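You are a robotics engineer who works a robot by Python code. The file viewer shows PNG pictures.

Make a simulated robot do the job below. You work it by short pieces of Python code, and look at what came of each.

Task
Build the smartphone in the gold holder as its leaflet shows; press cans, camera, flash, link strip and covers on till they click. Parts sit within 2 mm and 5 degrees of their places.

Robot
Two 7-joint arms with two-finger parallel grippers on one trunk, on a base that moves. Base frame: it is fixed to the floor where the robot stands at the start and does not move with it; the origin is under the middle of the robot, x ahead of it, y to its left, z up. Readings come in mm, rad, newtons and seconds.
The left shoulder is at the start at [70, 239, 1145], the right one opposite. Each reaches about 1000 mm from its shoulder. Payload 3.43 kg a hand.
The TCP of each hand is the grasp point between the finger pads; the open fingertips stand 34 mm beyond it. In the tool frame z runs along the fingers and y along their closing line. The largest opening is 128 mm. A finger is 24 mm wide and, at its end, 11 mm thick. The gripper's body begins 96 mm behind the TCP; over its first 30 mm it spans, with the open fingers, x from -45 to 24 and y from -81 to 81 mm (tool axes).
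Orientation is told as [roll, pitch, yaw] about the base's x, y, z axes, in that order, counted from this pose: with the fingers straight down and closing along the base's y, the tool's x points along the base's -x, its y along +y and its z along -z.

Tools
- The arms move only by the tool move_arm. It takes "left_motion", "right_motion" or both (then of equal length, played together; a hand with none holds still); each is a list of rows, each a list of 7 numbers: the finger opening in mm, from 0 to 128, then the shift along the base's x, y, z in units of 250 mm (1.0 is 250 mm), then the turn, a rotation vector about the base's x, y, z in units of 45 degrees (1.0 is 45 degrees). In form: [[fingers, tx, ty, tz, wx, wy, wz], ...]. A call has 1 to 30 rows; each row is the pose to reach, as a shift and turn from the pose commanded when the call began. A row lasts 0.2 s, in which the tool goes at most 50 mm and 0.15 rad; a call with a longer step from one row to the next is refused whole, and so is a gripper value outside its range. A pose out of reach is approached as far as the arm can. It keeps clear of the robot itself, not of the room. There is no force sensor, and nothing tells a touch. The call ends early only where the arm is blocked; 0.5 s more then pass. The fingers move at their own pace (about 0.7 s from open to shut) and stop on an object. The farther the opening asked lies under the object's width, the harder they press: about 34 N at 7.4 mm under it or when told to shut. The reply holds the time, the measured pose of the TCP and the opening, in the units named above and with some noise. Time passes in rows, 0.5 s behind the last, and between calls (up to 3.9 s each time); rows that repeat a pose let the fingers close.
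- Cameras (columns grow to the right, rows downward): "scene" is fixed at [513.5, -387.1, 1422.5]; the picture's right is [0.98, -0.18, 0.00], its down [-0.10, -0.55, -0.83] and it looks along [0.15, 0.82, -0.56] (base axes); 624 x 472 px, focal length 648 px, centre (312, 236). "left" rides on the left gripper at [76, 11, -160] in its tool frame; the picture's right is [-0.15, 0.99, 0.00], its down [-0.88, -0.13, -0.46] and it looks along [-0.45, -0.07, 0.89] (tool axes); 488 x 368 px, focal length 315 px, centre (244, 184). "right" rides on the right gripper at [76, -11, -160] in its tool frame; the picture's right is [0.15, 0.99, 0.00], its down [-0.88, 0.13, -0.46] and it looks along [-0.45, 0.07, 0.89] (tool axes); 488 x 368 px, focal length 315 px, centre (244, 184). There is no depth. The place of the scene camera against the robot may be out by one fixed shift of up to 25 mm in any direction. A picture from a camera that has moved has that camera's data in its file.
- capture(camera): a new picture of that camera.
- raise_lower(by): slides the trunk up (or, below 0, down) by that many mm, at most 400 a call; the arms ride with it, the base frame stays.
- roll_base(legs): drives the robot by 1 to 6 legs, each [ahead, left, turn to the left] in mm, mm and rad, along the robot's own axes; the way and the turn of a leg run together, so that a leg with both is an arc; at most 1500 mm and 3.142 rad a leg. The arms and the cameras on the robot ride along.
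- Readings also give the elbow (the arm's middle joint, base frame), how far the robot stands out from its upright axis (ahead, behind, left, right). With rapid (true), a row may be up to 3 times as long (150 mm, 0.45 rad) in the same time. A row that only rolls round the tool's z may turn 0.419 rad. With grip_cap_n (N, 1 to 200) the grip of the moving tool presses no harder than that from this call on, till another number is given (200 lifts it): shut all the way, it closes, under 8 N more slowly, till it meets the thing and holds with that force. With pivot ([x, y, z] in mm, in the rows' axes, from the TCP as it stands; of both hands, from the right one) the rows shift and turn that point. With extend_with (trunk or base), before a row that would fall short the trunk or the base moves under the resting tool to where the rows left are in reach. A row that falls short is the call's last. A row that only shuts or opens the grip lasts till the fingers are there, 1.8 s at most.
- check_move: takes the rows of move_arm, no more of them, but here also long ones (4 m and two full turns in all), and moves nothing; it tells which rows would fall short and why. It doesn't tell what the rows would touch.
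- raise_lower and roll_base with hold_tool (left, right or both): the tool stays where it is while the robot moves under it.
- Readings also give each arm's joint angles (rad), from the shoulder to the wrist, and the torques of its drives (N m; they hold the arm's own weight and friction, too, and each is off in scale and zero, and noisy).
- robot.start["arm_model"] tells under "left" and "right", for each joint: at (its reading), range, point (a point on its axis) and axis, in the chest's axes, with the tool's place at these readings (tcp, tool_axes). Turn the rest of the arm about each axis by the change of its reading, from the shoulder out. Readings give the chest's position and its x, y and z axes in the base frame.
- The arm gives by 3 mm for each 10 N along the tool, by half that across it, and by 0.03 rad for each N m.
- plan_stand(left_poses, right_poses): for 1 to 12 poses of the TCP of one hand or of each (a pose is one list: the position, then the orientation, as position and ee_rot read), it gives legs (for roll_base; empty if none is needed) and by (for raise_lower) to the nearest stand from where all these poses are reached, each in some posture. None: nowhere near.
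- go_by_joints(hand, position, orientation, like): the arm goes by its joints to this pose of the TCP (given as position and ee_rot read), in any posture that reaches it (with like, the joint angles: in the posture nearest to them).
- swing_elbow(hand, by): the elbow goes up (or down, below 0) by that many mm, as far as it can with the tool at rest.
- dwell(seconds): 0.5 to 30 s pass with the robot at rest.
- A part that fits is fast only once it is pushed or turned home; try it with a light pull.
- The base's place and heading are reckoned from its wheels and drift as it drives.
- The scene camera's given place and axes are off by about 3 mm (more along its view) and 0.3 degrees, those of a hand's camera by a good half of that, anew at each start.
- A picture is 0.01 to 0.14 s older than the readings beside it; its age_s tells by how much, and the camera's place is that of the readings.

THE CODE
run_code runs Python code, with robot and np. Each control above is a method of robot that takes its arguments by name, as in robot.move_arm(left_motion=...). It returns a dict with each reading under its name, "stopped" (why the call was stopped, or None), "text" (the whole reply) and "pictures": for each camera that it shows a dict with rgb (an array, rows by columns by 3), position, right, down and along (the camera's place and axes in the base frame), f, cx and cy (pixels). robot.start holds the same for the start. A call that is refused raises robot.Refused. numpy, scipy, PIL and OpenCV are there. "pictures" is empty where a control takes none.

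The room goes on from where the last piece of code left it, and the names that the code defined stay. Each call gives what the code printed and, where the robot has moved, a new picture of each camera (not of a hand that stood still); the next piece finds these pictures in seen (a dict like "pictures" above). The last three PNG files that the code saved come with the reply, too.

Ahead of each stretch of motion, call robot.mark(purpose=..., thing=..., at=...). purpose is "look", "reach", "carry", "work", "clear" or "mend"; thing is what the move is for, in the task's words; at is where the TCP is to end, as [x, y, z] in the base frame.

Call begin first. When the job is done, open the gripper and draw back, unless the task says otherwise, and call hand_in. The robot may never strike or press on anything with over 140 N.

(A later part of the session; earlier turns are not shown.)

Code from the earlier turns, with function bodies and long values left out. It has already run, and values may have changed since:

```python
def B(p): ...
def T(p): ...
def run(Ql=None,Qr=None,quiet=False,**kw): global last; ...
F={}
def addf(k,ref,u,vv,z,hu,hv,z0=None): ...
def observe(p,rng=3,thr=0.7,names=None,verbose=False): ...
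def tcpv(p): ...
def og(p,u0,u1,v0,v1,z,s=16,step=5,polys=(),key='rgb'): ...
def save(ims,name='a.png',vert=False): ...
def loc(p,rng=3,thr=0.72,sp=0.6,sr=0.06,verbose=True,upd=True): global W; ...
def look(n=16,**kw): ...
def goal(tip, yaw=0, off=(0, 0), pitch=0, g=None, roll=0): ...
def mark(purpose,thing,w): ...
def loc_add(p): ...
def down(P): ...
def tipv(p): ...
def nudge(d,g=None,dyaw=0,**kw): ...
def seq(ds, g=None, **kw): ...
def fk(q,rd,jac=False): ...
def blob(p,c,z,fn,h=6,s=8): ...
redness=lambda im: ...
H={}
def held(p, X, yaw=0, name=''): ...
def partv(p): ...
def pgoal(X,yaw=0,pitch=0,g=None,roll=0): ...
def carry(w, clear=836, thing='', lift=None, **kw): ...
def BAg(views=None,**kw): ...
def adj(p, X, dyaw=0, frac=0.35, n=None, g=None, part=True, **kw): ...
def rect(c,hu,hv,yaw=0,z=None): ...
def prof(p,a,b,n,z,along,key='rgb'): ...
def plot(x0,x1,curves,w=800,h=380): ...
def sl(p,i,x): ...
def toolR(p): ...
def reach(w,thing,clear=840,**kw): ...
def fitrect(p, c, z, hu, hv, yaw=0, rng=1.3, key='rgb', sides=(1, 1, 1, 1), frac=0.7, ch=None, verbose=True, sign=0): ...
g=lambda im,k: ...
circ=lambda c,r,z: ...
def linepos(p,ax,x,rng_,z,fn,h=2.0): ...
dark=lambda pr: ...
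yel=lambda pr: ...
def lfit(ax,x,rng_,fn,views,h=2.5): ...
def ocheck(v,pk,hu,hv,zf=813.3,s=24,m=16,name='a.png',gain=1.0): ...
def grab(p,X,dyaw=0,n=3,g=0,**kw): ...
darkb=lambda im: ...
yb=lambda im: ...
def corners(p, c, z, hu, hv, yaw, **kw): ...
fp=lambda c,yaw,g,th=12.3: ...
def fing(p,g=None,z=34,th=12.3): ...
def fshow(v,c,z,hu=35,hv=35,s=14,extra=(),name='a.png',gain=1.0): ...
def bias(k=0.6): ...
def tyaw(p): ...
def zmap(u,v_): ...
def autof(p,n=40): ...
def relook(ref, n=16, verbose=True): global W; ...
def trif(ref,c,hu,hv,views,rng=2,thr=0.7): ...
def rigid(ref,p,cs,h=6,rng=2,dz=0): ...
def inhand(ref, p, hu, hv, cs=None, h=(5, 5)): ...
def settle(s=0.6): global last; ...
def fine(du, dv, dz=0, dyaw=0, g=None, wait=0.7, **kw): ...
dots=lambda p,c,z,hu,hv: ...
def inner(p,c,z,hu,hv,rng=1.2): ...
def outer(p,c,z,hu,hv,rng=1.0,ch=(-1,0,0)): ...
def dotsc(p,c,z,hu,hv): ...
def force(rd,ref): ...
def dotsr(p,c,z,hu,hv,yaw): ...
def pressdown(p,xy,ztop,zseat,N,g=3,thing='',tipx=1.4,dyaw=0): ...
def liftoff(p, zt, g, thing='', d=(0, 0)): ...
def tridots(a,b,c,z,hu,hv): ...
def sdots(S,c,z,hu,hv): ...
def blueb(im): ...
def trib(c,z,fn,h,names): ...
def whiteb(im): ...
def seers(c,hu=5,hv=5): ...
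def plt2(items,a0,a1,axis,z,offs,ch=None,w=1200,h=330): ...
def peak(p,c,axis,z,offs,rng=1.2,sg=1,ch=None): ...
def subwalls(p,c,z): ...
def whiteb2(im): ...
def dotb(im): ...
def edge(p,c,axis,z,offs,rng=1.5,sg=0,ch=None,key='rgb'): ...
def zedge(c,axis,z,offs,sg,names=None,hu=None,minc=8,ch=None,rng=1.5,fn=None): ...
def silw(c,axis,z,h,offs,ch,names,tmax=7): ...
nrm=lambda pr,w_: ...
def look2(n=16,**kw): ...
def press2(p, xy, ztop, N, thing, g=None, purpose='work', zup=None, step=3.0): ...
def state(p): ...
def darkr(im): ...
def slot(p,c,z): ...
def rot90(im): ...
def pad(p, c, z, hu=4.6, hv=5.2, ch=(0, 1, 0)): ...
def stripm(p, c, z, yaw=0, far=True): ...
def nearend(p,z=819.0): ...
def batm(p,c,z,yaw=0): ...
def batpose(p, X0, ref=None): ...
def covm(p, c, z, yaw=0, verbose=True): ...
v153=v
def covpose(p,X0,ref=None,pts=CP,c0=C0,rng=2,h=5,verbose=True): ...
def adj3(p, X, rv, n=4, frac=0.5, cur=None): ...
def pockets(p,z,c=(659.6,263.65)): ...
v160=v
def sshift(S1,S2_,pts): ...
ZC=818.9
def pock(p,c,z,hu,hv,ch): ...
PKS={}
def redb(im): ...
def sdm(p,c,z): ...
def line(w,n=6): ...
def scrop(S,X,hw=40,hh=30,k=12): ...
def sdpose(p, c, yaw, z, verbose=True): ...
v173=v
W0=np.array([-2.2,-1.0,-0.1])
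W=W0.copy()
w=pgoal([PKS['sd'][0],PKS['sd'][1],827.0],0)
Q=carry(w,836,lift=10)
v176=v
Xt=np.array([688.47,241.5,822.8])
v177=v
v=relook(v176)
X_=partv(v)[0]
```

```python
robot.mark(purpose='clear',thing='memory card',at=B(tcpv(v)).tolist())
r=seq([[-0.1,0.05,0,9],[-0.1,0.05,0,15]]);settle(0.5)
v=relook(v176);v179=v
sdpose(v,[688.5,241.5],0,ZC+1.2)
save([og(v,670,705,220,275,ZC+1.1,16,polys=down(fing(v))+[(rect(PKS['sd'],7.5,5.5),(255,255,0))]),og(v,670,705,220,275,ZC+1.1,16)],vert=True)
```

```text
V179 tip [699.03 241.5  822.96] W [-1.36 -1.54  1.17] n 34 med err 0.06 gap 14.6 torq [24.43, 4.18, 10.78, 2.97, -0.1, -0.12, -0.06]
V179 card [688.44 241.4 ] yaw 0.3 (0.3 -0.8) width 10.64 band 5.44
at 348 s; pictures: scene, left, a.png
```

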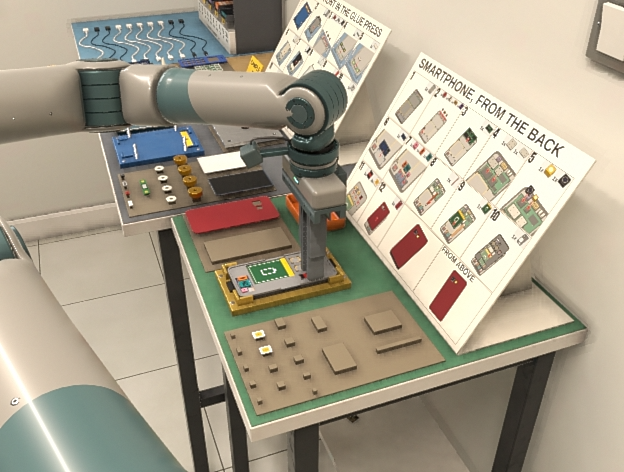

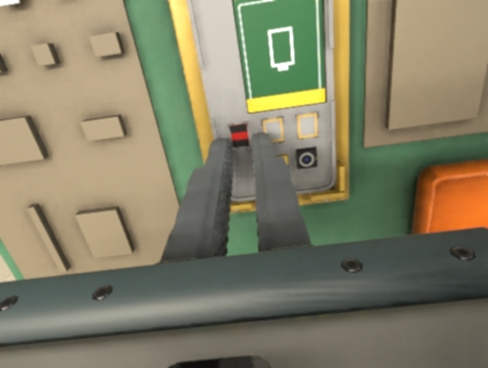

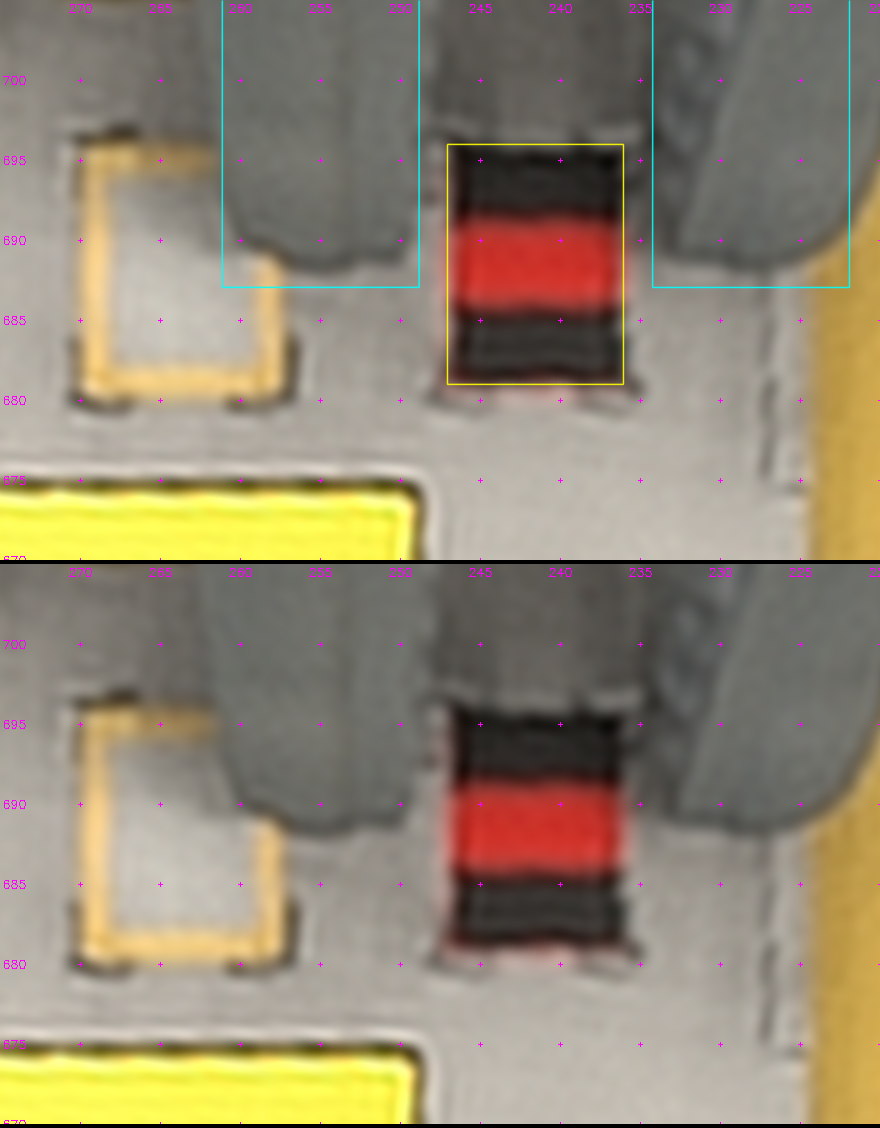

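```python
addf('c_sdcard',v,688.44,241.4,ZC+1.2,7,5)
W0=np.array([-2.75,-1.7,-0.3]);Wk=W.copy();W=W0.copy()
w=goal([587.65,153.8,814.0],0,g=18)
mark('reach','SIM card',w)
r=run(carry(w,836),quiet=True,grip_cap_n=200);settle(0.6)
v=look2();v180=v
def simpose(p,c,z,verbose=True):
    c=np.array(c[:2],float)
    for it in range(2):
        ch=(0,0,1)
        u=[edge(p,(c[0]+s_*4.1,c[1]),'U',z,np.linspace(-2.5,2.5,7),1.5,s_,ch)[0] for s_ in(1,-1)]
        w_=[edge(p,(c[0],c[1]+s_*3.5),'V',z,np.linspace(-3,3,7),1.5,s_,ch)[0] for s_ in(1,-1)]
        c=np.array([np.mean(u),np.mean(w_)])
    n=[edge(p,(c[0]-7.5,c[1]+o),'U',z,np.linspace(-1,1,3),1.5,1,(0,0,1))[0] for o in(3.5,-3.5)]
    sd_=[np.mean([edge(p,(c[0]+a,c[1]+s_*3.5),'V',z,np.linspace(-.7,.7,3),1.5,s_,ch)[0] for s_ in(1,-1)]) for a in(2.5,-2.5)]
    if verbose: print(p['name'],'sim',c.round(2),'pad %.2f x %.2f'%(u[0]-u[1],w_[0]-w_[1]),'near edge %.2f'%(np.mean(n)-c[0]),'yaw %.1f %.1f'%(-np.degrees((n[0]-n[1])/7),np.degrees((sd_[0]-sd_[1])/5)))
    return np.r_[c,z]
Xs=simpose(v,(587.7,153.8),809.8);simpose(v,(587.7,121.6),809.8);simpose(v173,(587.7,153.8),809.8);simpose(v173,(587.7,121.6),809.8)
save([og(v,565,610,75,180,809.8,11,polys=down(fing(v))+[(rect(Xs,7.5,6),(255,0,0))])])
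```

```text
V180 tip [587.97 153.97 813.65] W [-2.38 -1.45 -0.65] dcam [-0.2   1.17 -0.05] [-0.05  0.01 -0.03] tcpread-vis [2.83 0.47 0.95] rot [-0.13  0.09  0.04] gap 17.7
    sim1:0.04 matNL:0.39 matNR:0.43 ped_ear:0.36 w_pink:0.10 w_teal:0.28 w_orange:0.10 w_icon:0.11 clampN:0.85
V180 sim [587.37 153.52] pad 9.18 x 8.04 near edge -8.06 yaw -0.4 -0.1
V180 sim [587.4  121.66] pad 8.96 x 7.63 near edge -7.95 yaw -1.0 0.0
V173 sim [587.62 153.58] pad 8.88 x 7.77 near edge -7.84 yaw 0.0 0.2
V173 sim [587.56 121.56] pad 8.79 x 8.00 near edge -7.77 yaw -0.1 0.0
at 351 s; pictures: scene, left, a.png
```

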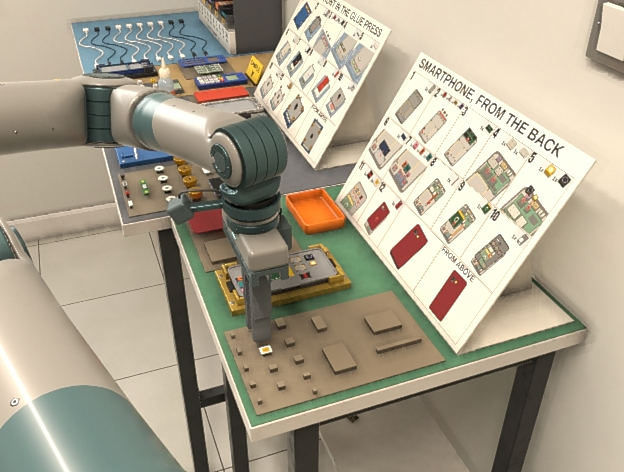

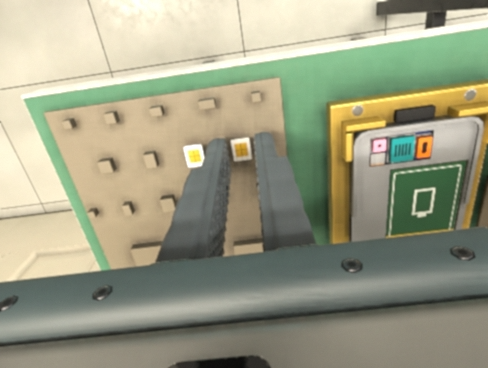

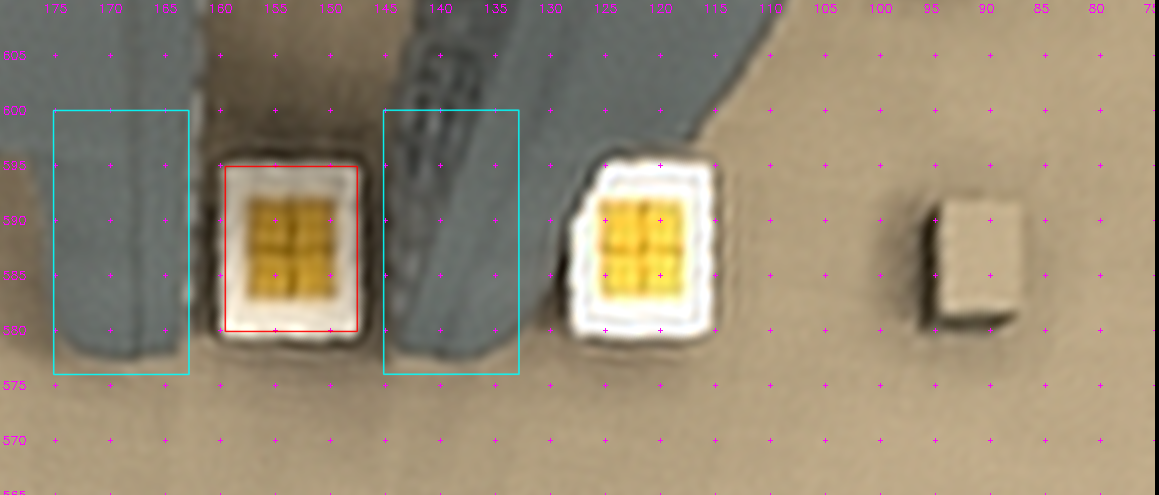

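```python
F['sim1']['alive']=False
X=np.array([587.5,153.55,808.0])+bias(0.5)
r=adj(v,X,0,n=4,part=False);settle(0.6)
v=relook(v180);v181=v
simpose(v,Xs,809.8)
```

```text
V181 tip [587.42 153.83 808.5 ] W [-2.63 -1.3   0.02] n 39 med err 0.10 gap 17.7 torq [22.37, 3.75, 10.43, 2.93, -0.08, -0.13, -0.06]
V181 sim [587.4  153.49] pad 9.24 x 8.02 near edge -7.99 yaw -1.8 -0.7
at 353 s; pictures: scene, left
```

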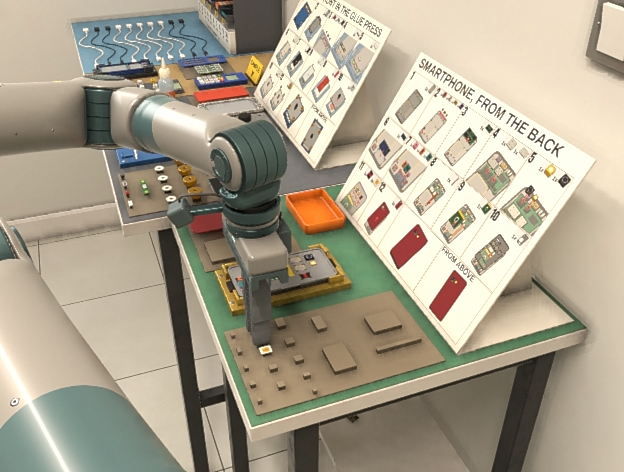

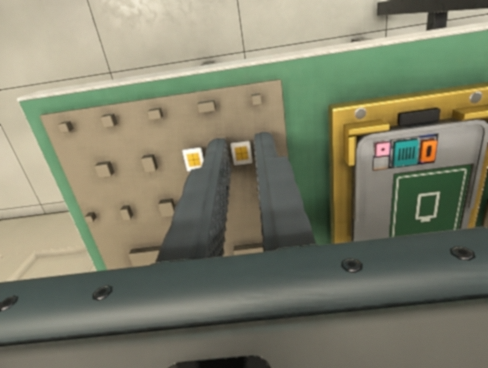

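```python
r=seq([[0,-0.2,-0.6,18],[0,-0.2,-0.6,14.5],[0,-0.2,-0.6,10]],grip_cap_n=5);settle(0.6)
v=relook(v180);v182=v
Xs=simpose(v,Xs,809.8)
save([og(v,570,605,135,172,809.8,16,polys=down(fing(v))+[(rect(Xs,7.5,6),(255,0,0))])])
```

```text
V182 tip [587.63 153.59 807.62] W [-2.35 -1.29 -0.26] n 36 med err 0.09 gap 11.8 torq [22.19, 4.06, 10.42, 2.91, -0.09, -0.12, -0.05]
V182 sim [587.15 153.6 ] pad 9.25 x 7.97 near edge -7.94 yaw -0.7 -0.7
at 354 s; pictures: scene, left, a.png
```

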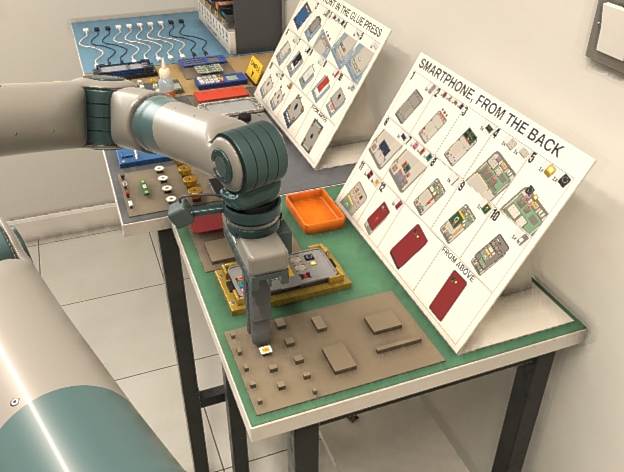

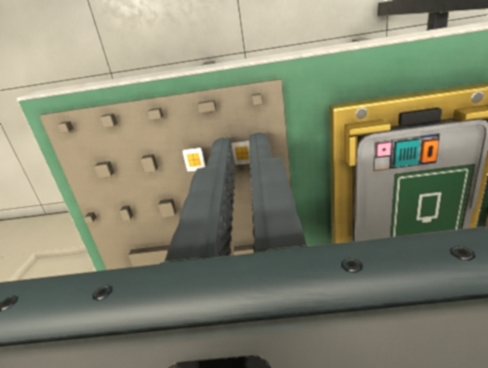

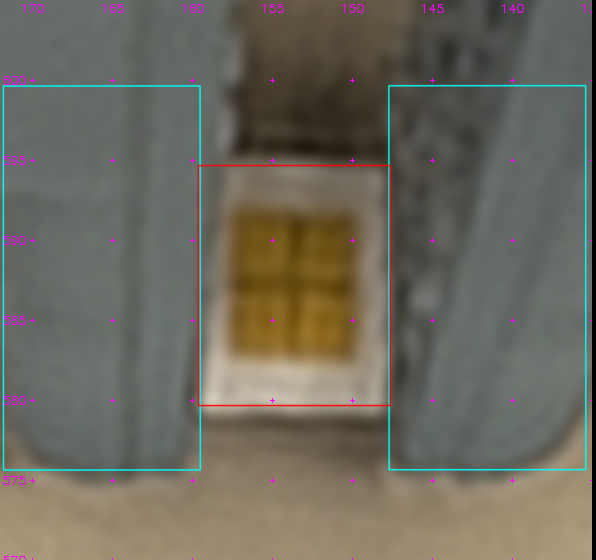

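```python
Xs=simpose(v,Xs,809.5);held(v,Xs,0,'sim1');H['size']=(7.5,6)
F['c_simL']['alive']=False
W0=np.array([-1.9,-1.1,0.1]);W=W0.copy()
w=pgoal([688.38,285.66,828.5],0)
mark('carry','SIM card',w)
r=run(carry(w,836,lift=10),quiet=True);settle(0.6)
v=look2();v183=v
X_=partv(v)[0];print(X_,tyaw(v))
simpose(v,X_,X_[2]);sdpose(v,[688.5,241.5],0,ZC+1.2)
save([og(v,670,720,230,310,ZC+0.8,12,polys=down(fing(v))+[(rect(X_,7.5,6),(255,255,0))])])
```

```text
V182 sim [587.26 153.59] pad 9.27 x 7.99 near edge -7.95 yaw -0.6 -0.7
in hand at [ 0.37 -0.01 32.12]
V183 tip [688.75 285.09 827.52] W [-1.87 -1.67  1.  ] dcam [-0.31  0.91  0.29] [ 0.01  0.   -0.02] tcpread-vis [ 2.22 -0.15 -0.12] rot [-0.01  0.05  0.01] gap 11.8
    w_icon:0.08 st_canL:0.08
[688.38 285.08 829.4 ] 0.00944967236035923
V183 sim [688.4  285.08] pad 9.25 x 7.97 near edge -7.94 yaw -0.7 -0.3
V183 card [688.54 241.35] yaw -0.2 (-0.4 0.9) width 11.05 band 5.38
at 357 s; pictures: scene, left, a.png
```

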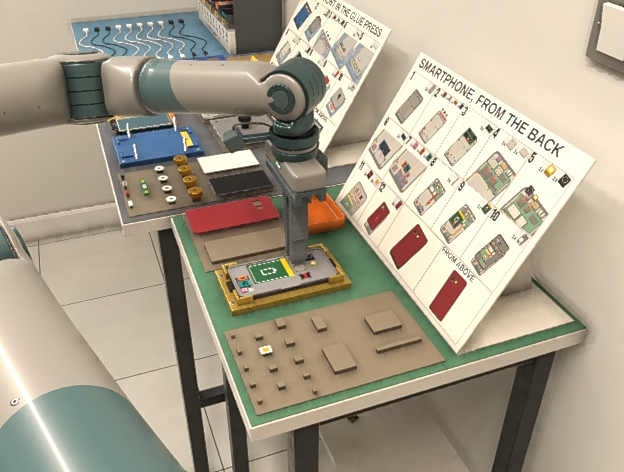

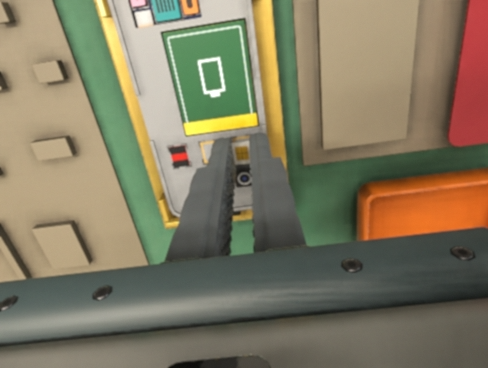

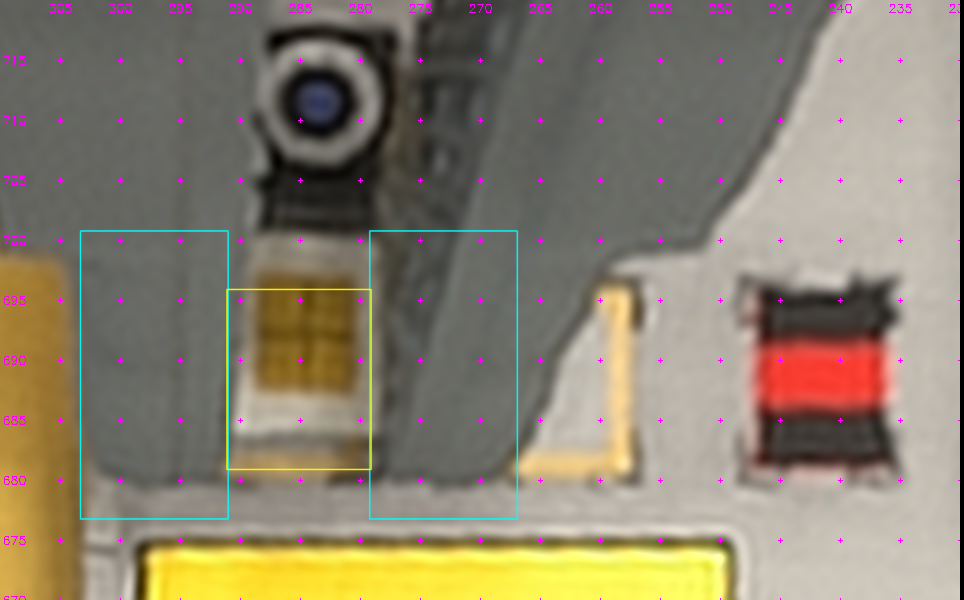

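```python
print({k:F[k]['X'].round(1).tolist() for k in F if F[k]['alive']})
p=relook(v176);print(partv(p)[0])
sdpose(p,[688.5,241.5],0,ZC+1.2)
for q in(v160,v176,v177,v179,v183,p):
    try:
        print(q['name'],[round(edge(q,(674.5,vv_),'U',819.0,np.linspace(-3,3,7),1.6,-1,(0.5,0.5,-1))[0],2) for vv_ in(255,270,285,292)],[round(edge(q,(670,vv_),'V',819.0,np.linspace(-2,2,5),1.6,sg,(0.5,0.5,-1))[0],2) for vv_,sg in((249,1),(297.5,-1))])
    except Exception as e: print(e)
```

```text
{'sim2': [587.7, 121.6, 809.7], 'matNL': [545.9, 183.9, 801.4], 'matNR': [546.2, 27.3, 801.2], 'ped_ear': [555.8, 135.7, 808.2], 'screwL': [571.6, 297.7, 809.6], 'holdNL': [566.9, 314.6, 810.4], 'holdFL': [752.0, 314.6, 810.1], 'screwR': [571.5, 229.8, 810.7], 'matFR': [805.5, 27.8, 801.8], 'w_pink': [593.3, 240.8, 820.1], 'w_teal': [597.9, 255.3, 820.1], 'w_orange': [598.5, 268.9, 820.1], 'w_icon': [640.0, 273.3, 818.4], 'st_canL': [623.7, 168.4, 808.6], 'st_sub': [674.2, 160.0, 808.6], 'st_canS': [623.7, 128.6, 808.6], 'clampN': [577.0, 274.0, 813.5], 'w_cam': [710.4, 283.5, 821.8], 'c_simM': [688.4, 263.6, 818.9], 'c_flash': [710.5, 266.6, 820.6], 'c_sdcard': [688.4, 241.4, 820.1]}
V184 tip [688.5  285.68 828.03] W [-2.12 -0.99  1.51] n 17 med err 0.32 gap 11.8 torq [22.68, 5.21, 10.82, 2.71, -0.09, -0.15, -0.06]
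[688.13 285.68 829.91]
V184 card [688.43 241.75] yaw -0.2 (-0.2 0.7) width 11.12 band 5.43
V160 [np.float64(674.49), np.float64(674.62), np.float64(674.6), np.float64(674.53)] [np.float64(249.16), np.float64(297.64)]
V176 [np.float64(674.83), np.float64(674.83), np.float64(674.73), np.float64(674.8)] [np.float64(248.88), np.float64(298.05)]
V177 [np.float64(674.77), np.float64(674.79), np.float64(674.84), np.float64(674.74)] [np.float64(248.86), np.float64(297.69)]
V179 [np.float64(674.85), np.float64(674.82), np.float64(674.83), np.float64(674.87)] [np.float64(248.97), np.float64(297.95)]
V183 [np.float64(674.92), np.float64(674.69), np.float64(674.57), np.float64(674.66)] [np.float64(248.97), np.float64(297.98)]
V184 [np.float64(674.81), np.float64(674.56), np.float64(674.47), np.float64(674.53)] [np.float64(249.46), np.float64(298.56)]
at 357 s; pictures: none, as the robot has not moved
```

```python
addf('bandR',v177,670.5,252.5,818.4,6.5,6);addf('bandL',v177,670.5,295,818.4,6.5,6)
addf('bandR2',v177,660,254,818.4,7,7)
observe(v183,3,0.5,verbose=True)
p=look2(thr=0.6);v=p;v185=p
print(partv(p)[0]);sdpose(p,[688.5,241.5],0,ZC+1.2)
for q in(p,):
    print(q['name'],[round(edge(q,(674.5,vv_),'U',819.0,np.linspace(-3,3,7),1.6,-1,(0.5,0.5,-1))[0],2) for vv_ in(255,270,285,292)],[round(edge(q,(670,vv_),'V',819.0,np.linspace(-2,2,5),1.6,sg,(0.5,0.5,-1))[0],2) for vv_,sg in((249,1),(297.5,-1))])
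for q in (v160,v176,v177,v179,p):
    print(q['name'],[round(peak(q,(u_,273.3),'U',818.4,np.linspace(-8,8,9),1.6,ch=(1,0,1)),2) for u_ in (613.5,)],[round(peak(q,(640,v_),'V',818.4,np.linspace(-10,10,9),1.8,ch=(1,0,1)),2) for v_ in (251.8,294.8)])
```

```text
w_icon 0.99 [-0.05 -0.  ]
   st_canL 0.82 [ 0.05 -0.02]
   bandR 0.97 [ 0.08 -0.04]
   bandL 0.96 [0.09 0.11]
   bandR2 0.98 [ 0.01 -0.01]
V185 tip [688.74 285.04 827.36] W [-1.87 -1.71  0.84] dcam [-0.31  0.89  0.12] [-0.    0.01 -0.02] tcpread-vis [ 2.22 -0.11  0.04] rot [-0.02  0.06  0.01] gap 11.8
    w_icon:0.13 st_canL:0.09 bandR:0.07 bandL:0.11 bandR2:0.05
[688.37 285.04 829.24]
V185 card [688.47 241.35] yaw 0.0 (-0.5 1.0) width 11.07 band 5.40
V185 [np.float64(674.88), np.float64(674.65), np.float64(674.51), np.float64(674.6)] [np.float64(248.96), np.float64(297.96)]
V160 [np.float64(614.78)] [np.float64(251.93), np.float64(294.62)]
V176 [np.float64(614.94)] [np.float64(251.94), np.float64(294.65)]
V177 [np.float64(615.04)] [np.float64(251.93), np.float64(294.63)]
V179 [np.float64(615.0)] [np.float64(251.95), np.float64(294.66)]
V185 [np.float64(614.76)] [np.float64(251.9), np.float64(294.67)]
at 357 s; pictures: none, as the robot has not moved
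```

```python
Xt=np.array([688.38,285.66,824.1])
r=adj(v,Xt+bias(0.5)*[1,1,0.5],0.3,n=3);settle(0.6)
v=relook(v185);v186=v
X_=partv(v)[0];print(X_,tyaw(v),force(v['rd'],v185['rd']))
simpose(v,X_,X_[2]);sdpose(v,[688.5,241.5],0,ZC+1.2)
print(edge(v,(681.3,285.6),'U',ZC,np.linspace(-2,2,5),1.6,1,(1,0.5,-1.5)))
```

```text
V186 tip [688.31 285.3  822.57] W [-2.35 -1.76  1.01] n 31 med err 0.05 gap 11.8 torq [22.93, 5.38, 10.97, 2.74, -0.14, -0.15, -0.06]
[687.93 285.29 824.45] 0.024469784066801007 [-0.11 -0.14 -0.41]
V186 sim [687.94 285.3 ] pad 9.26 x 7.97 near edge -7.82 yaw -2.5 -0.5
V186 card [688.5  241.37] yaw -0.6 (-0.0 0.4) width 11.11 band 5.37
(np.float64(680.3518832247156), np.float64(50.695953369140625))
at 359 s; pictures: scene, left
```

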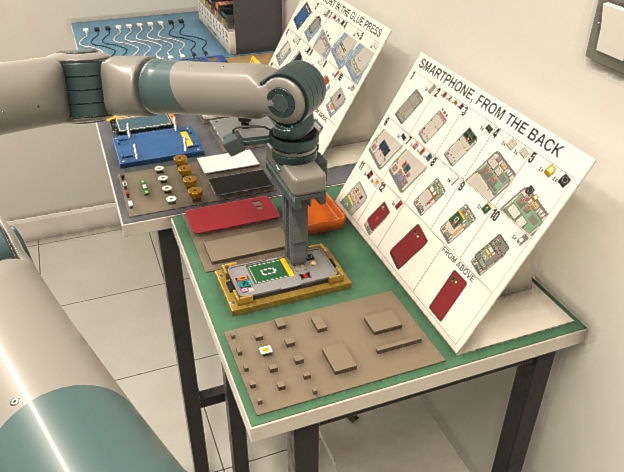

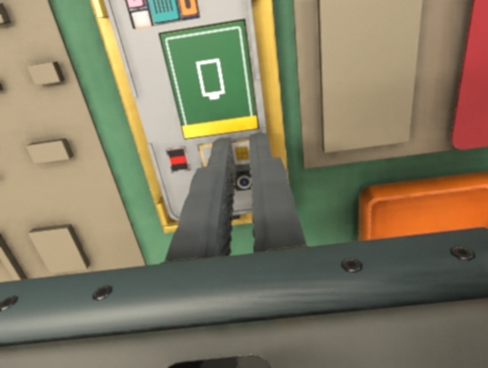

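```python
r=seq([[0.3,0.3,-0.3],[0.4,0.4,-0.5]]);settle(0.5)
v=relook(v185);v187=v
X_=partv(v)[0];print(X_,tyaw(v),force(v['rd'],v185['rd']))
simpose(v,X_,X_[2]);sdpose(v,[688.5,241.5],0,ZC+1.2)
```

```text
V187 tip [689.   286.18 821.83] W [-2.03 -1.3   0.76] n 30 med err 0.07 gap 11.8 torq [22.72, 4.11, 10.63, 2.28, -0.33, 0.22, -0.06]
[688.63 286.17 823.71] 0.0423571641750858 [-1.7   0.52  1.31]
V187 sim [688.64 286.18] pad 9.28 x 7.96 near edge -7.74 yaw -1.1 -0.3
V187 card [688.4  241.53] yaw -0.8 (-0.6 1.2) width 10.82 band 5.43
at 360 s; pictures: scene
```

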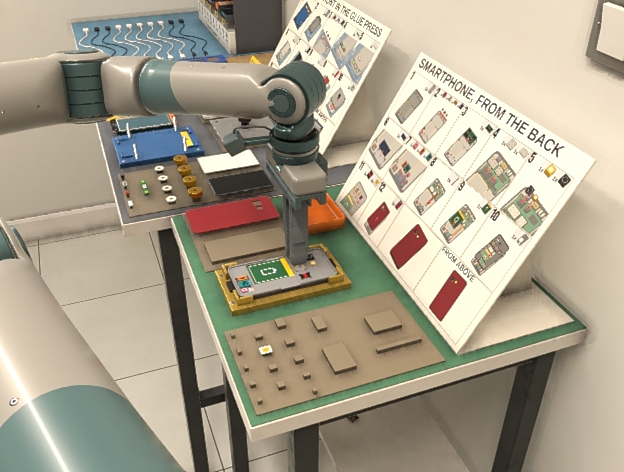

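```python
r=seq([[-0.15,-0.25,0.2],[-0.2,-0.35,0.2]]);settle(0.5)
v=relook(v185,n=24);v188=v
X_=partv(v)[0];print(X_,tyaw(v),force(v['rd'],v185['rd']))
simpose(v,X_,X_[2]);sdpose(v,[688.5,241.5],0,ZC+1.2)
q=v;print([round(edge(q,(674.5,vv_),'U',819.0,np.linspace(-3,3,7),1.6,-1,(0.5,0.5,-1))[0],2) for vv_ in(255,270,285,292)],[round(edge(q,(670,vv_),'V',819.0,np.linspace(-2,2,5),1.6,sg,(0.5,0.5,-1))[0],2) for vv_,sg in((249,1),(297.5,-1))])
```

```text
V188 tip [688.65 285.71 821.85] W [-2.22 -1.44  0.59] n 31 med err 0.05 gap 11.8 torq [21.76, 3.71, 10.18, 3.17, 0.29, -0.03, -0.02]
[688.28 285.7  823.73] 0.008199298532865789 [0.69 1.52 1.58]
V188 sim [688.29 285.73] pad 9.25 x 7.98 near edge -7.80 yaw -1.6 -0.4
V188 card [688.47 241.47] yaw -0.7 (-0.3 0.7) width 11.01 band 5.38
[np.float64(674.82), np.float64(674.61), np.float64(674.42), np.float64(674.49)] [np.float64(249.01), np.float64(297.92)]
at 361 s; pictures: scene
```

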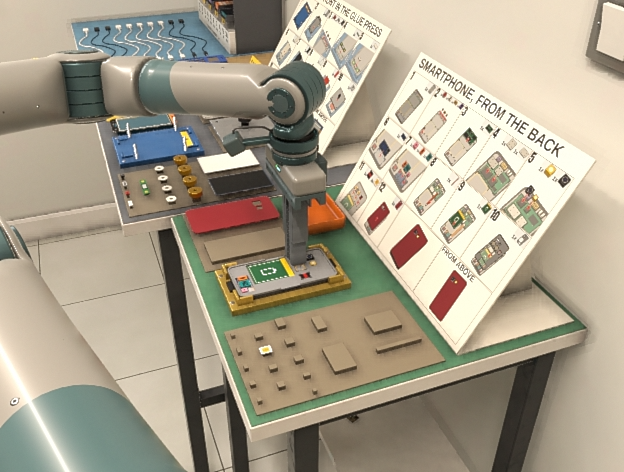

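```python
robot.mark(purpose='clear',thing='SIM card',at=B(tcpv(v)).tolist())
r=seq([[0,0,0,17]]);settle(0.6)
v=relook(v185);v189=v
simpose(v,[688.4,285.66],ZC+1.1)
save([og(v,670,705,255,305,ZC+1.1,16,polys=[(rect(PKS['simL'],7.5,6),(255,0,0))]),og(v,670,705,255,305,ZC+1.1,16)],vert=True)
```

```text
V189 tip [688.51 285.39 821.82] W [-2.32 -1.71  0.56] n 31 med err 0.07 gap 16.5 torq [21.63, 6.05, 10.31, 2.38, -0.15, -0.35, -0.05]
V189 sim [688.23 285.76] pad 9.24 x 8.10 near edge -7.69 yaw -0.8 -1.3
at 362 s; pictures: scene, left, a.png
```

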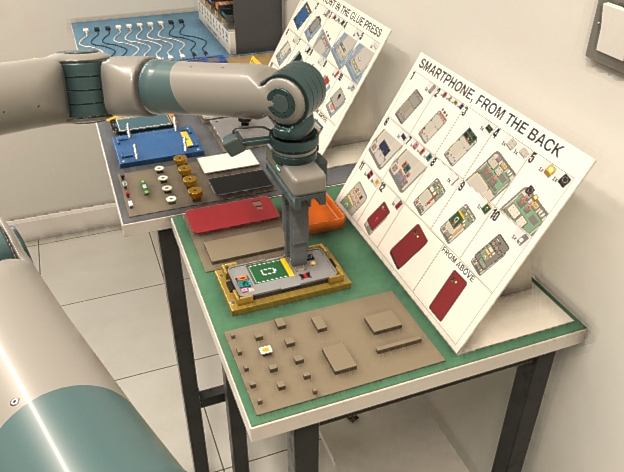

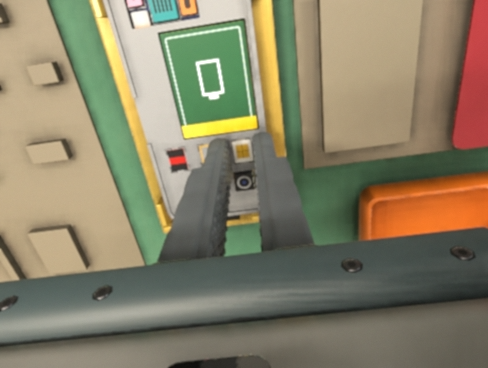

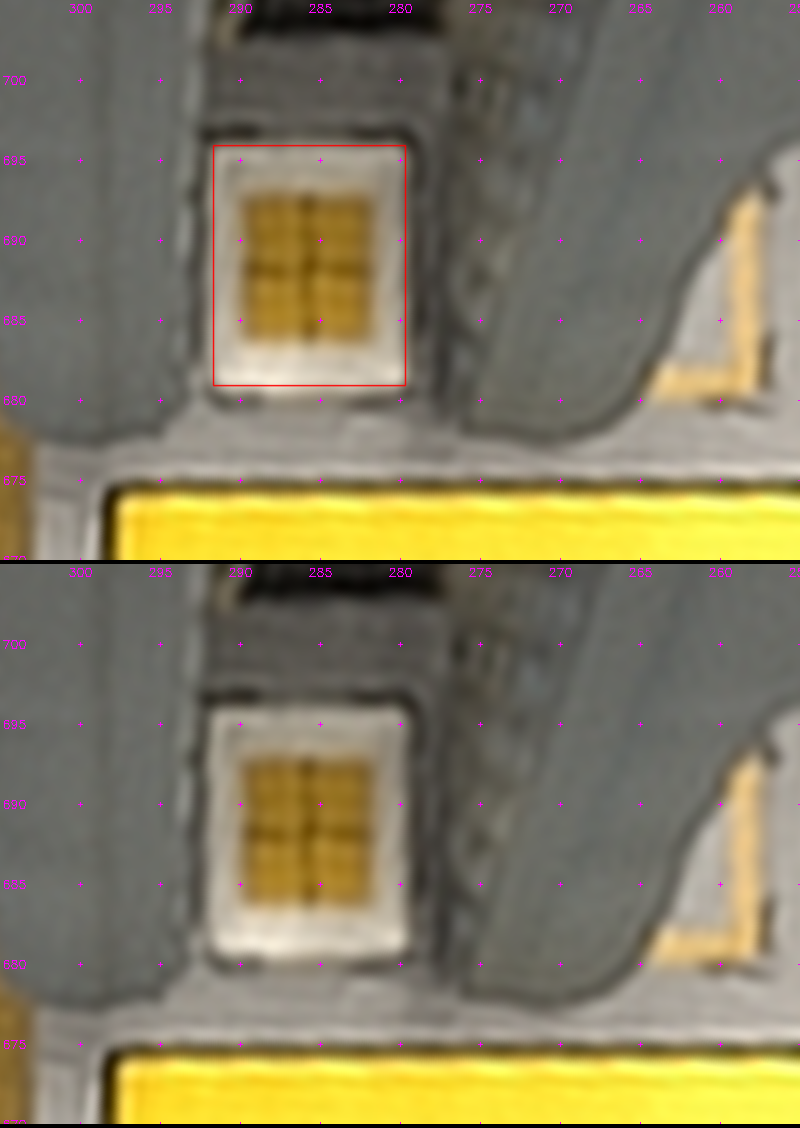

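```python
addf('c_sim1',v,688.23,285.76,ZC+1.1,6,5)
H.clear()
W0=np.array([-2.55,-1.5,-0.3]);W=W0.copy()
w=goal([587.5,121.6,814.0],0,g=18)
mark('reach','SIM card',w)
r=run(carry(w,836),quiet=True,grip_cap_n=200);settle(0.6)
v=look2();v190=v
Xs=simpose(v,(587.5,121.6),809.5)
save([og(v,565,610,85,160,809.5,11,polys=down(fing(v))+[(rect(Xs,7.5,6),(255,0,0))])])
```

```text
V190 tip [587.5  120.08 814.77] W [-2.46 -2.96  0.47] dcam [-1.61  0.98 -0.45] [-0.    0.02 -0.02] tcpread-vis [ 1.24 -0.64  1.43] rot [-0.1   0.16  0.02] gap 17.7
    sim2:0.05 matNL:0.12 matNR:0.04 ped_ear:0.03 w_pink:0.14 w_teal:0.06 w_orange:0.07
V190 sim [587.44 121.52] pad 9.18 x 8.04 near edge -7.96 yaw -1.2 0.6
at 365 s; pictures: scene, left, a.png
```

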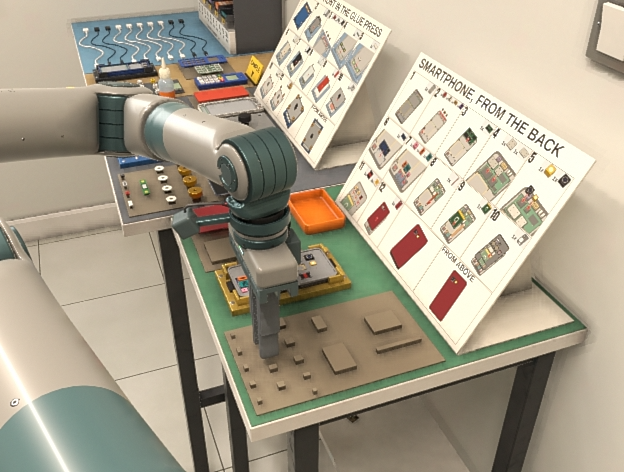

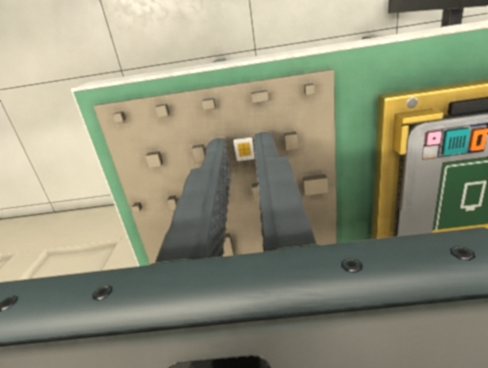

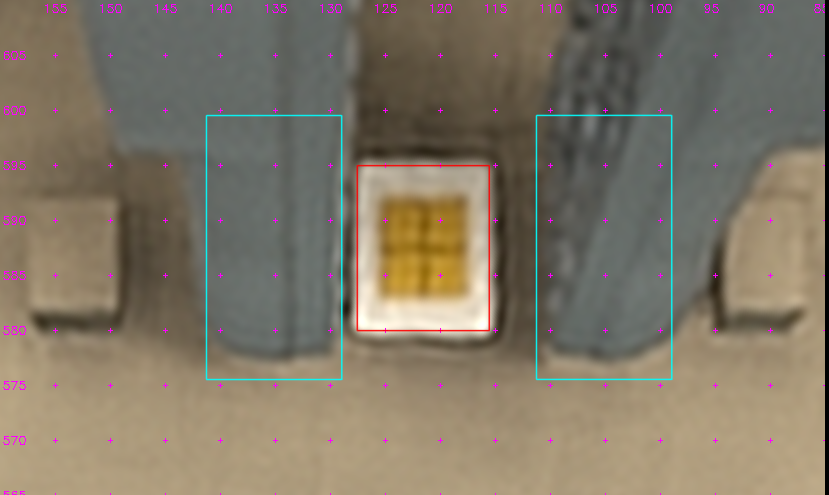

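```python
F['sim2']['alive']=False
W0=np.array([-2.55,-2.1,-0.1])
X=np.array([587.45,121.52,807.8])+bias(0.5)
r=adj(v,X,0,n=4,part=False);settle(0.6)
v=relook(v190);v191=v
simpose(v,Xs,809.5)
```

```text
V191 tip [587.55 121.67 807.42] W [-2.43 -2.34 -0.19] n 33 med err 0.11 gap 17.7 torq [22.93, 2.57, 10.48, 2.93, -0.09, -0.13, -0.07]
V191 sim [587.5  121.51] pad 9.26 x 8.14 near edge -8.02 yaw -1.6 -1.1
at 367 s; pictures: scene, left
```

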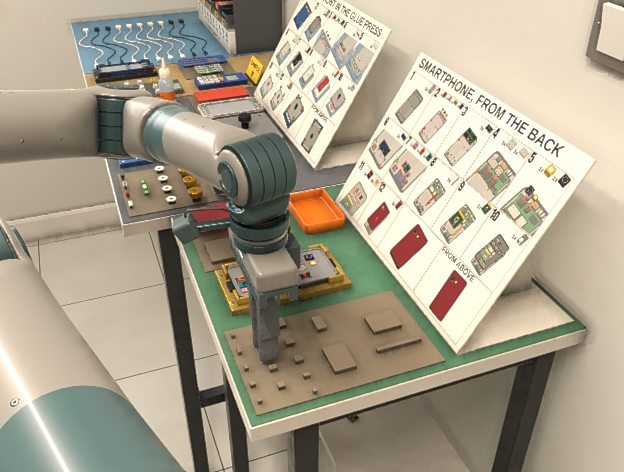

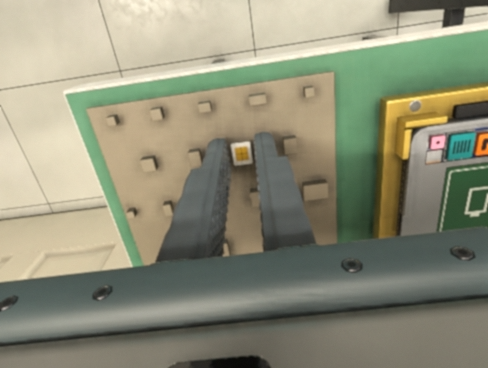

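```python
r=seq([[0,0,0,14.5],[0,0,0,10]],grip_cap_n=5);settle(0.6)
v=relook(v190);v192=v
Xs=simpose(v,Xs,809.5)
save([og(v,570,605,103,140,809.5,12,polys=down(fing(v))+[(rect(Xs,7.5,6),(255,0,0))])])
```

```text
V192 tip [587.74 121.97 808.12] W [-2.13 -2.02  0.5 ] n 30 med err 0.07 gap 11.6 torq [23.48, 3.21, 10.36, 2.95, -0.1, -0.12, -0.04]
V192 sim [587.65 121.96] pad 9.41 x 8.15 near edge -8.00 yaw -0.6 -0.7
at 369 s; pictures: scene, left, a.png
```

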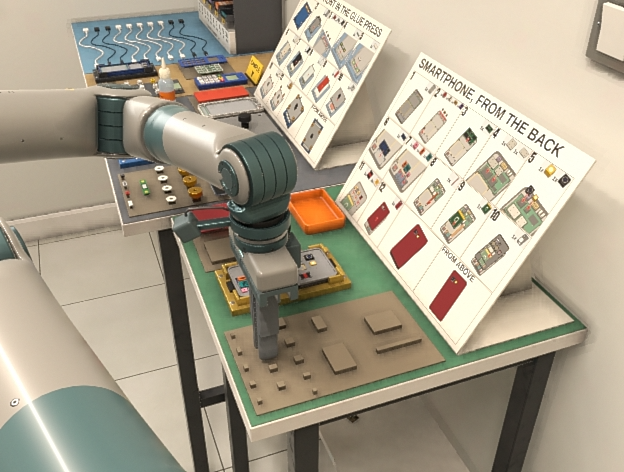

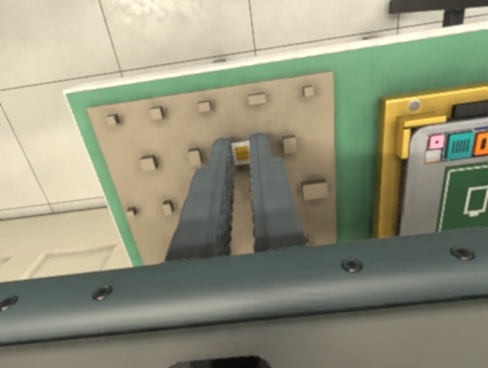

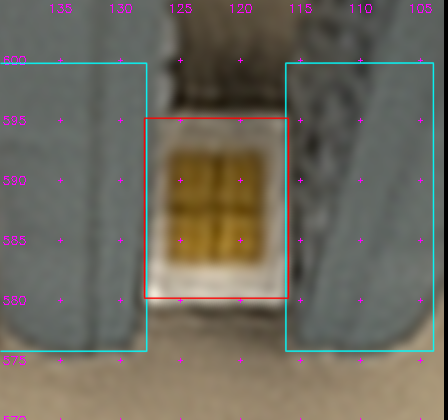

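```python
Xs=simpose(v,Xs,809.65);held(v,Xs,0,'sim2');H['size']=(7.5,6)
F['c_simM']['alive']=False
W0=np.array([-2.05,-1.5,0.5]);W=W0.copy()
w=pgoal([688.4,263.62,827.5],0)
mark('carry','SIM card',w)
r=run(carry(w,836,lift=10),quiet=True);settle(0.6)
v=look2();v193=v
X_=partv(v)[0];print(X_,tyaw(v))
simpose(v,X_,X_[2])
def bandchk(q): print(q['name'],[round(float(edge(q,(674.5,vv_),'U',819.0,np.linspace(-3,3,7),1.6,-1,(0.5,0.5,-1))[0]),2) for vv_ in(255,270,285,292)],[round(float(edge(q,(670,vv_),'V',819.0,np.linspace(-2,2,5),1.6,sg,(0.5,0.5,-1))[0]),2) for vv_,sg in((249,1),(297.5,-1))])
bandchk(v)
save([og(v,670,720,225,305,ZC+0.8,12,polys=down(fing(v))+[(rect(X_,7.5,6),(255,255,0))])])
```

```text
V192 sim [587.6  121.97] pad 9.41 x 8.14 near edge -7.99 yaw -0.6 -0.7
in hand at [ 0.15 -0.01 32.47]
V193 tip [687.96 264.15 825.35] W [-2.63 -0.98 -0.12] dcam [-0.13  2.16 -0.72] [ 0.01  0.   -0.03] tcpread-vis [ 2.6  -0.69  0.35] rot [-0.01  0.03 -0.08] gap 11.6
    w_icon:0.09 st_canL:0.04 st_canS:0.10 bandL:0.05 bandR2:0.01
[687.81 264.14 826.88] -0.08006238547828554
V193 sim [687.81 264.13] pad 9.46 x 8.11 near edge -7.97 yaw 0.2 -1.3
V193 [674.55, 674.52, 674.55, 674.68] [249.11, 297.89]
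at 372 s; pictures: scene, left, a.png
```

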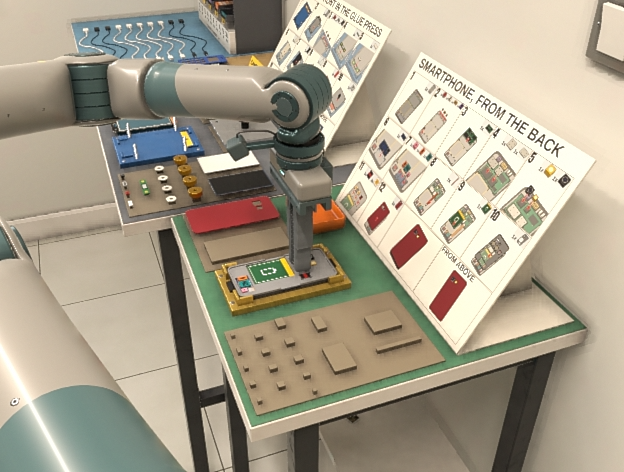

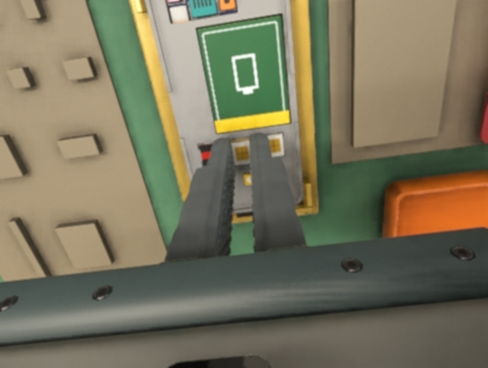

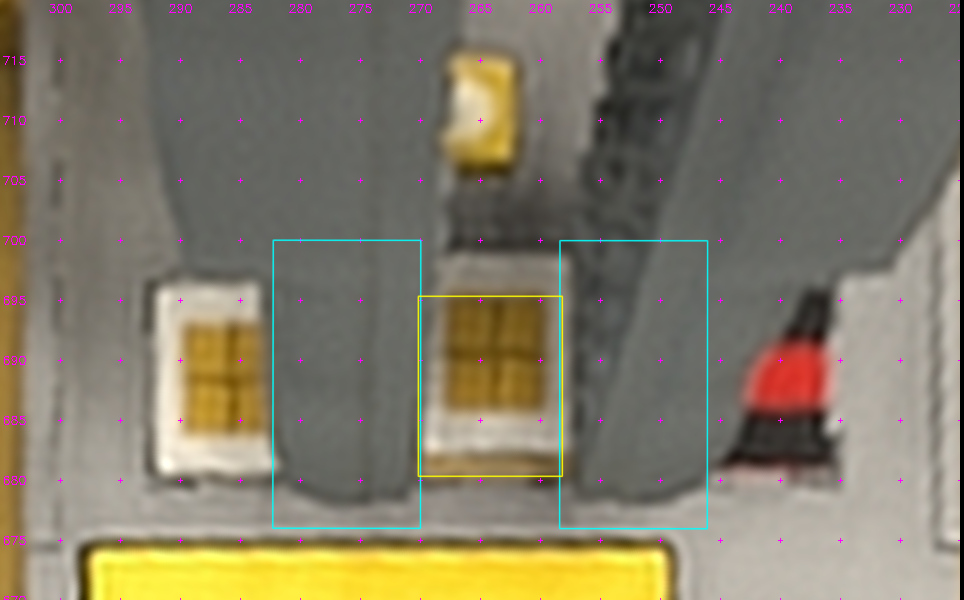

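```python
Xt=np.array([688.38,263.62,823.1])
r=adj(v,Xt+bias(0.45),0.3,n=3);settle(0.6)
v=relook(v193);v194=v
X_=partv(v)[0];print(X_,tyaw(v),force(v['rd'],v193['rd']))
simpose(v,X_,X_[2]);bandchk(v)
```

```text
V194 tip [688.8  263.95 822.8 ] W [-2.09 -0.89  1.39] n 32 med err 0.10 gap 11.6 torq [22.77, 4.65, 10.96, 2.99, -0.13, 0.0, -0.07]
[688.66 263.94 824.33] -0.07918886513733027 [-0.33  0.32  0.53]
V194 sim [688.68 263.93] pad 9.45 x 8.11 near edge -8.00 yaw 0.4 -0.9
V194 [674.53, 674.54, 674.59, 674.74] [249.15, 297.98]
at 373 s; pictures: scene
```

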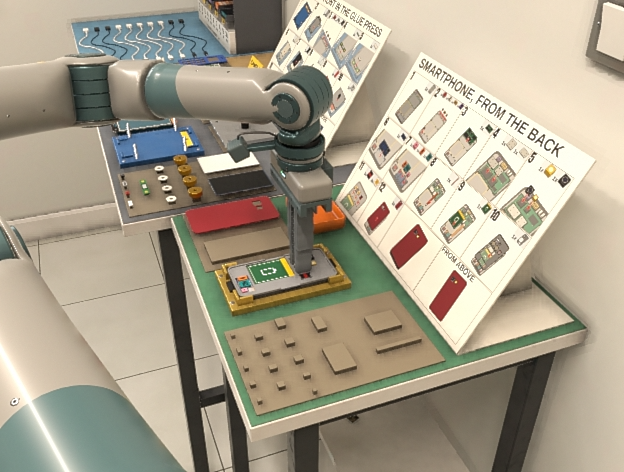

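```python
r=seq([[-0.15,-0.15,-0.4],[-0.2,-0.25,-0.7]]);settle(0.5)
v=relook(v193);v195=v
X_=partv(v)[0];print(X_,tyaw(v),force(v['rd'],v193['rd']))
simpose(v,X_,X_[2]);bandchk(v)
```

```text
V195 tip [688.25 263.62 821.7 ] W [-2.5  -1.    0.99] n 38 med err 0.07 gap 11.6 torq [22.51, 3.03, 10.04, 3.19, 0.28, -0.04, -0.03]
[688.1  263.61 823.23] -0.05374467905930897 [0.81 1.48 1.4 ]
V195 sim [688.1  263.59] pad 9.44 x 8.11 near edge -8.28 yaw 3.7 -1.0
V195 [674.57, 674.49, 674.63, 674.75] [249.08, 297.84]
at 374 s; pictures: scene
```

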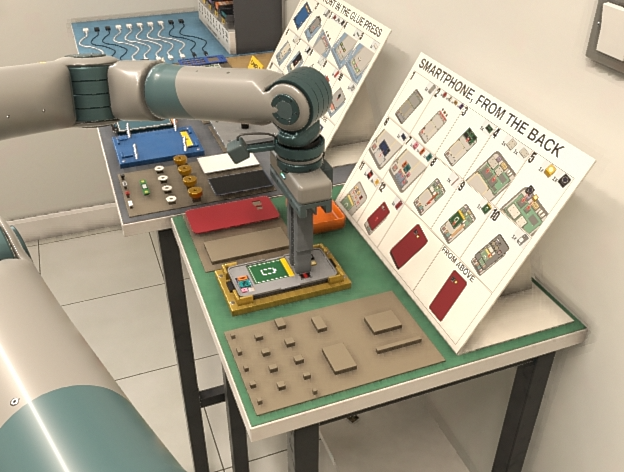

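```python
robot.mark(purpose='clear',thing='SIM card',at=B(tcpv(v)).tolist())
r=seq([[0.05,0,0.1,16]]);settle(0.6)
v=relook(v193);v196=v
simpose(v,[688.4,263.62],ZC+1.1)
save([og(v,670,705,230,298,ZC+1.1,14,polys=[(rect(PKS['simM'],7.5,6),(255,0,0))]),og(v,670,705,230,298,ZC+1.1,14)],vert=True)
# back cover in earlier pictures
save([og(v153,545,730,410,520,809,5,step=10),og(v189,545,730,410,520,809,5,step=10)],name='b.png')
```

```text
V196 tip [688.76 263.24 821.71] W [-1.94 -1.37  0.89] n 32 med err 0.06 gap 15.9 torq [23.06, 3.86, 10.71, 2.48, -0.28, 0.12, -0.02]
V196 sim [688.16 263.52] pad 9.29 x 8.08 near edge -7.76 yaw 0.3 -0.4
at 376 s; pictures: scene, left, a.png, b.png
```

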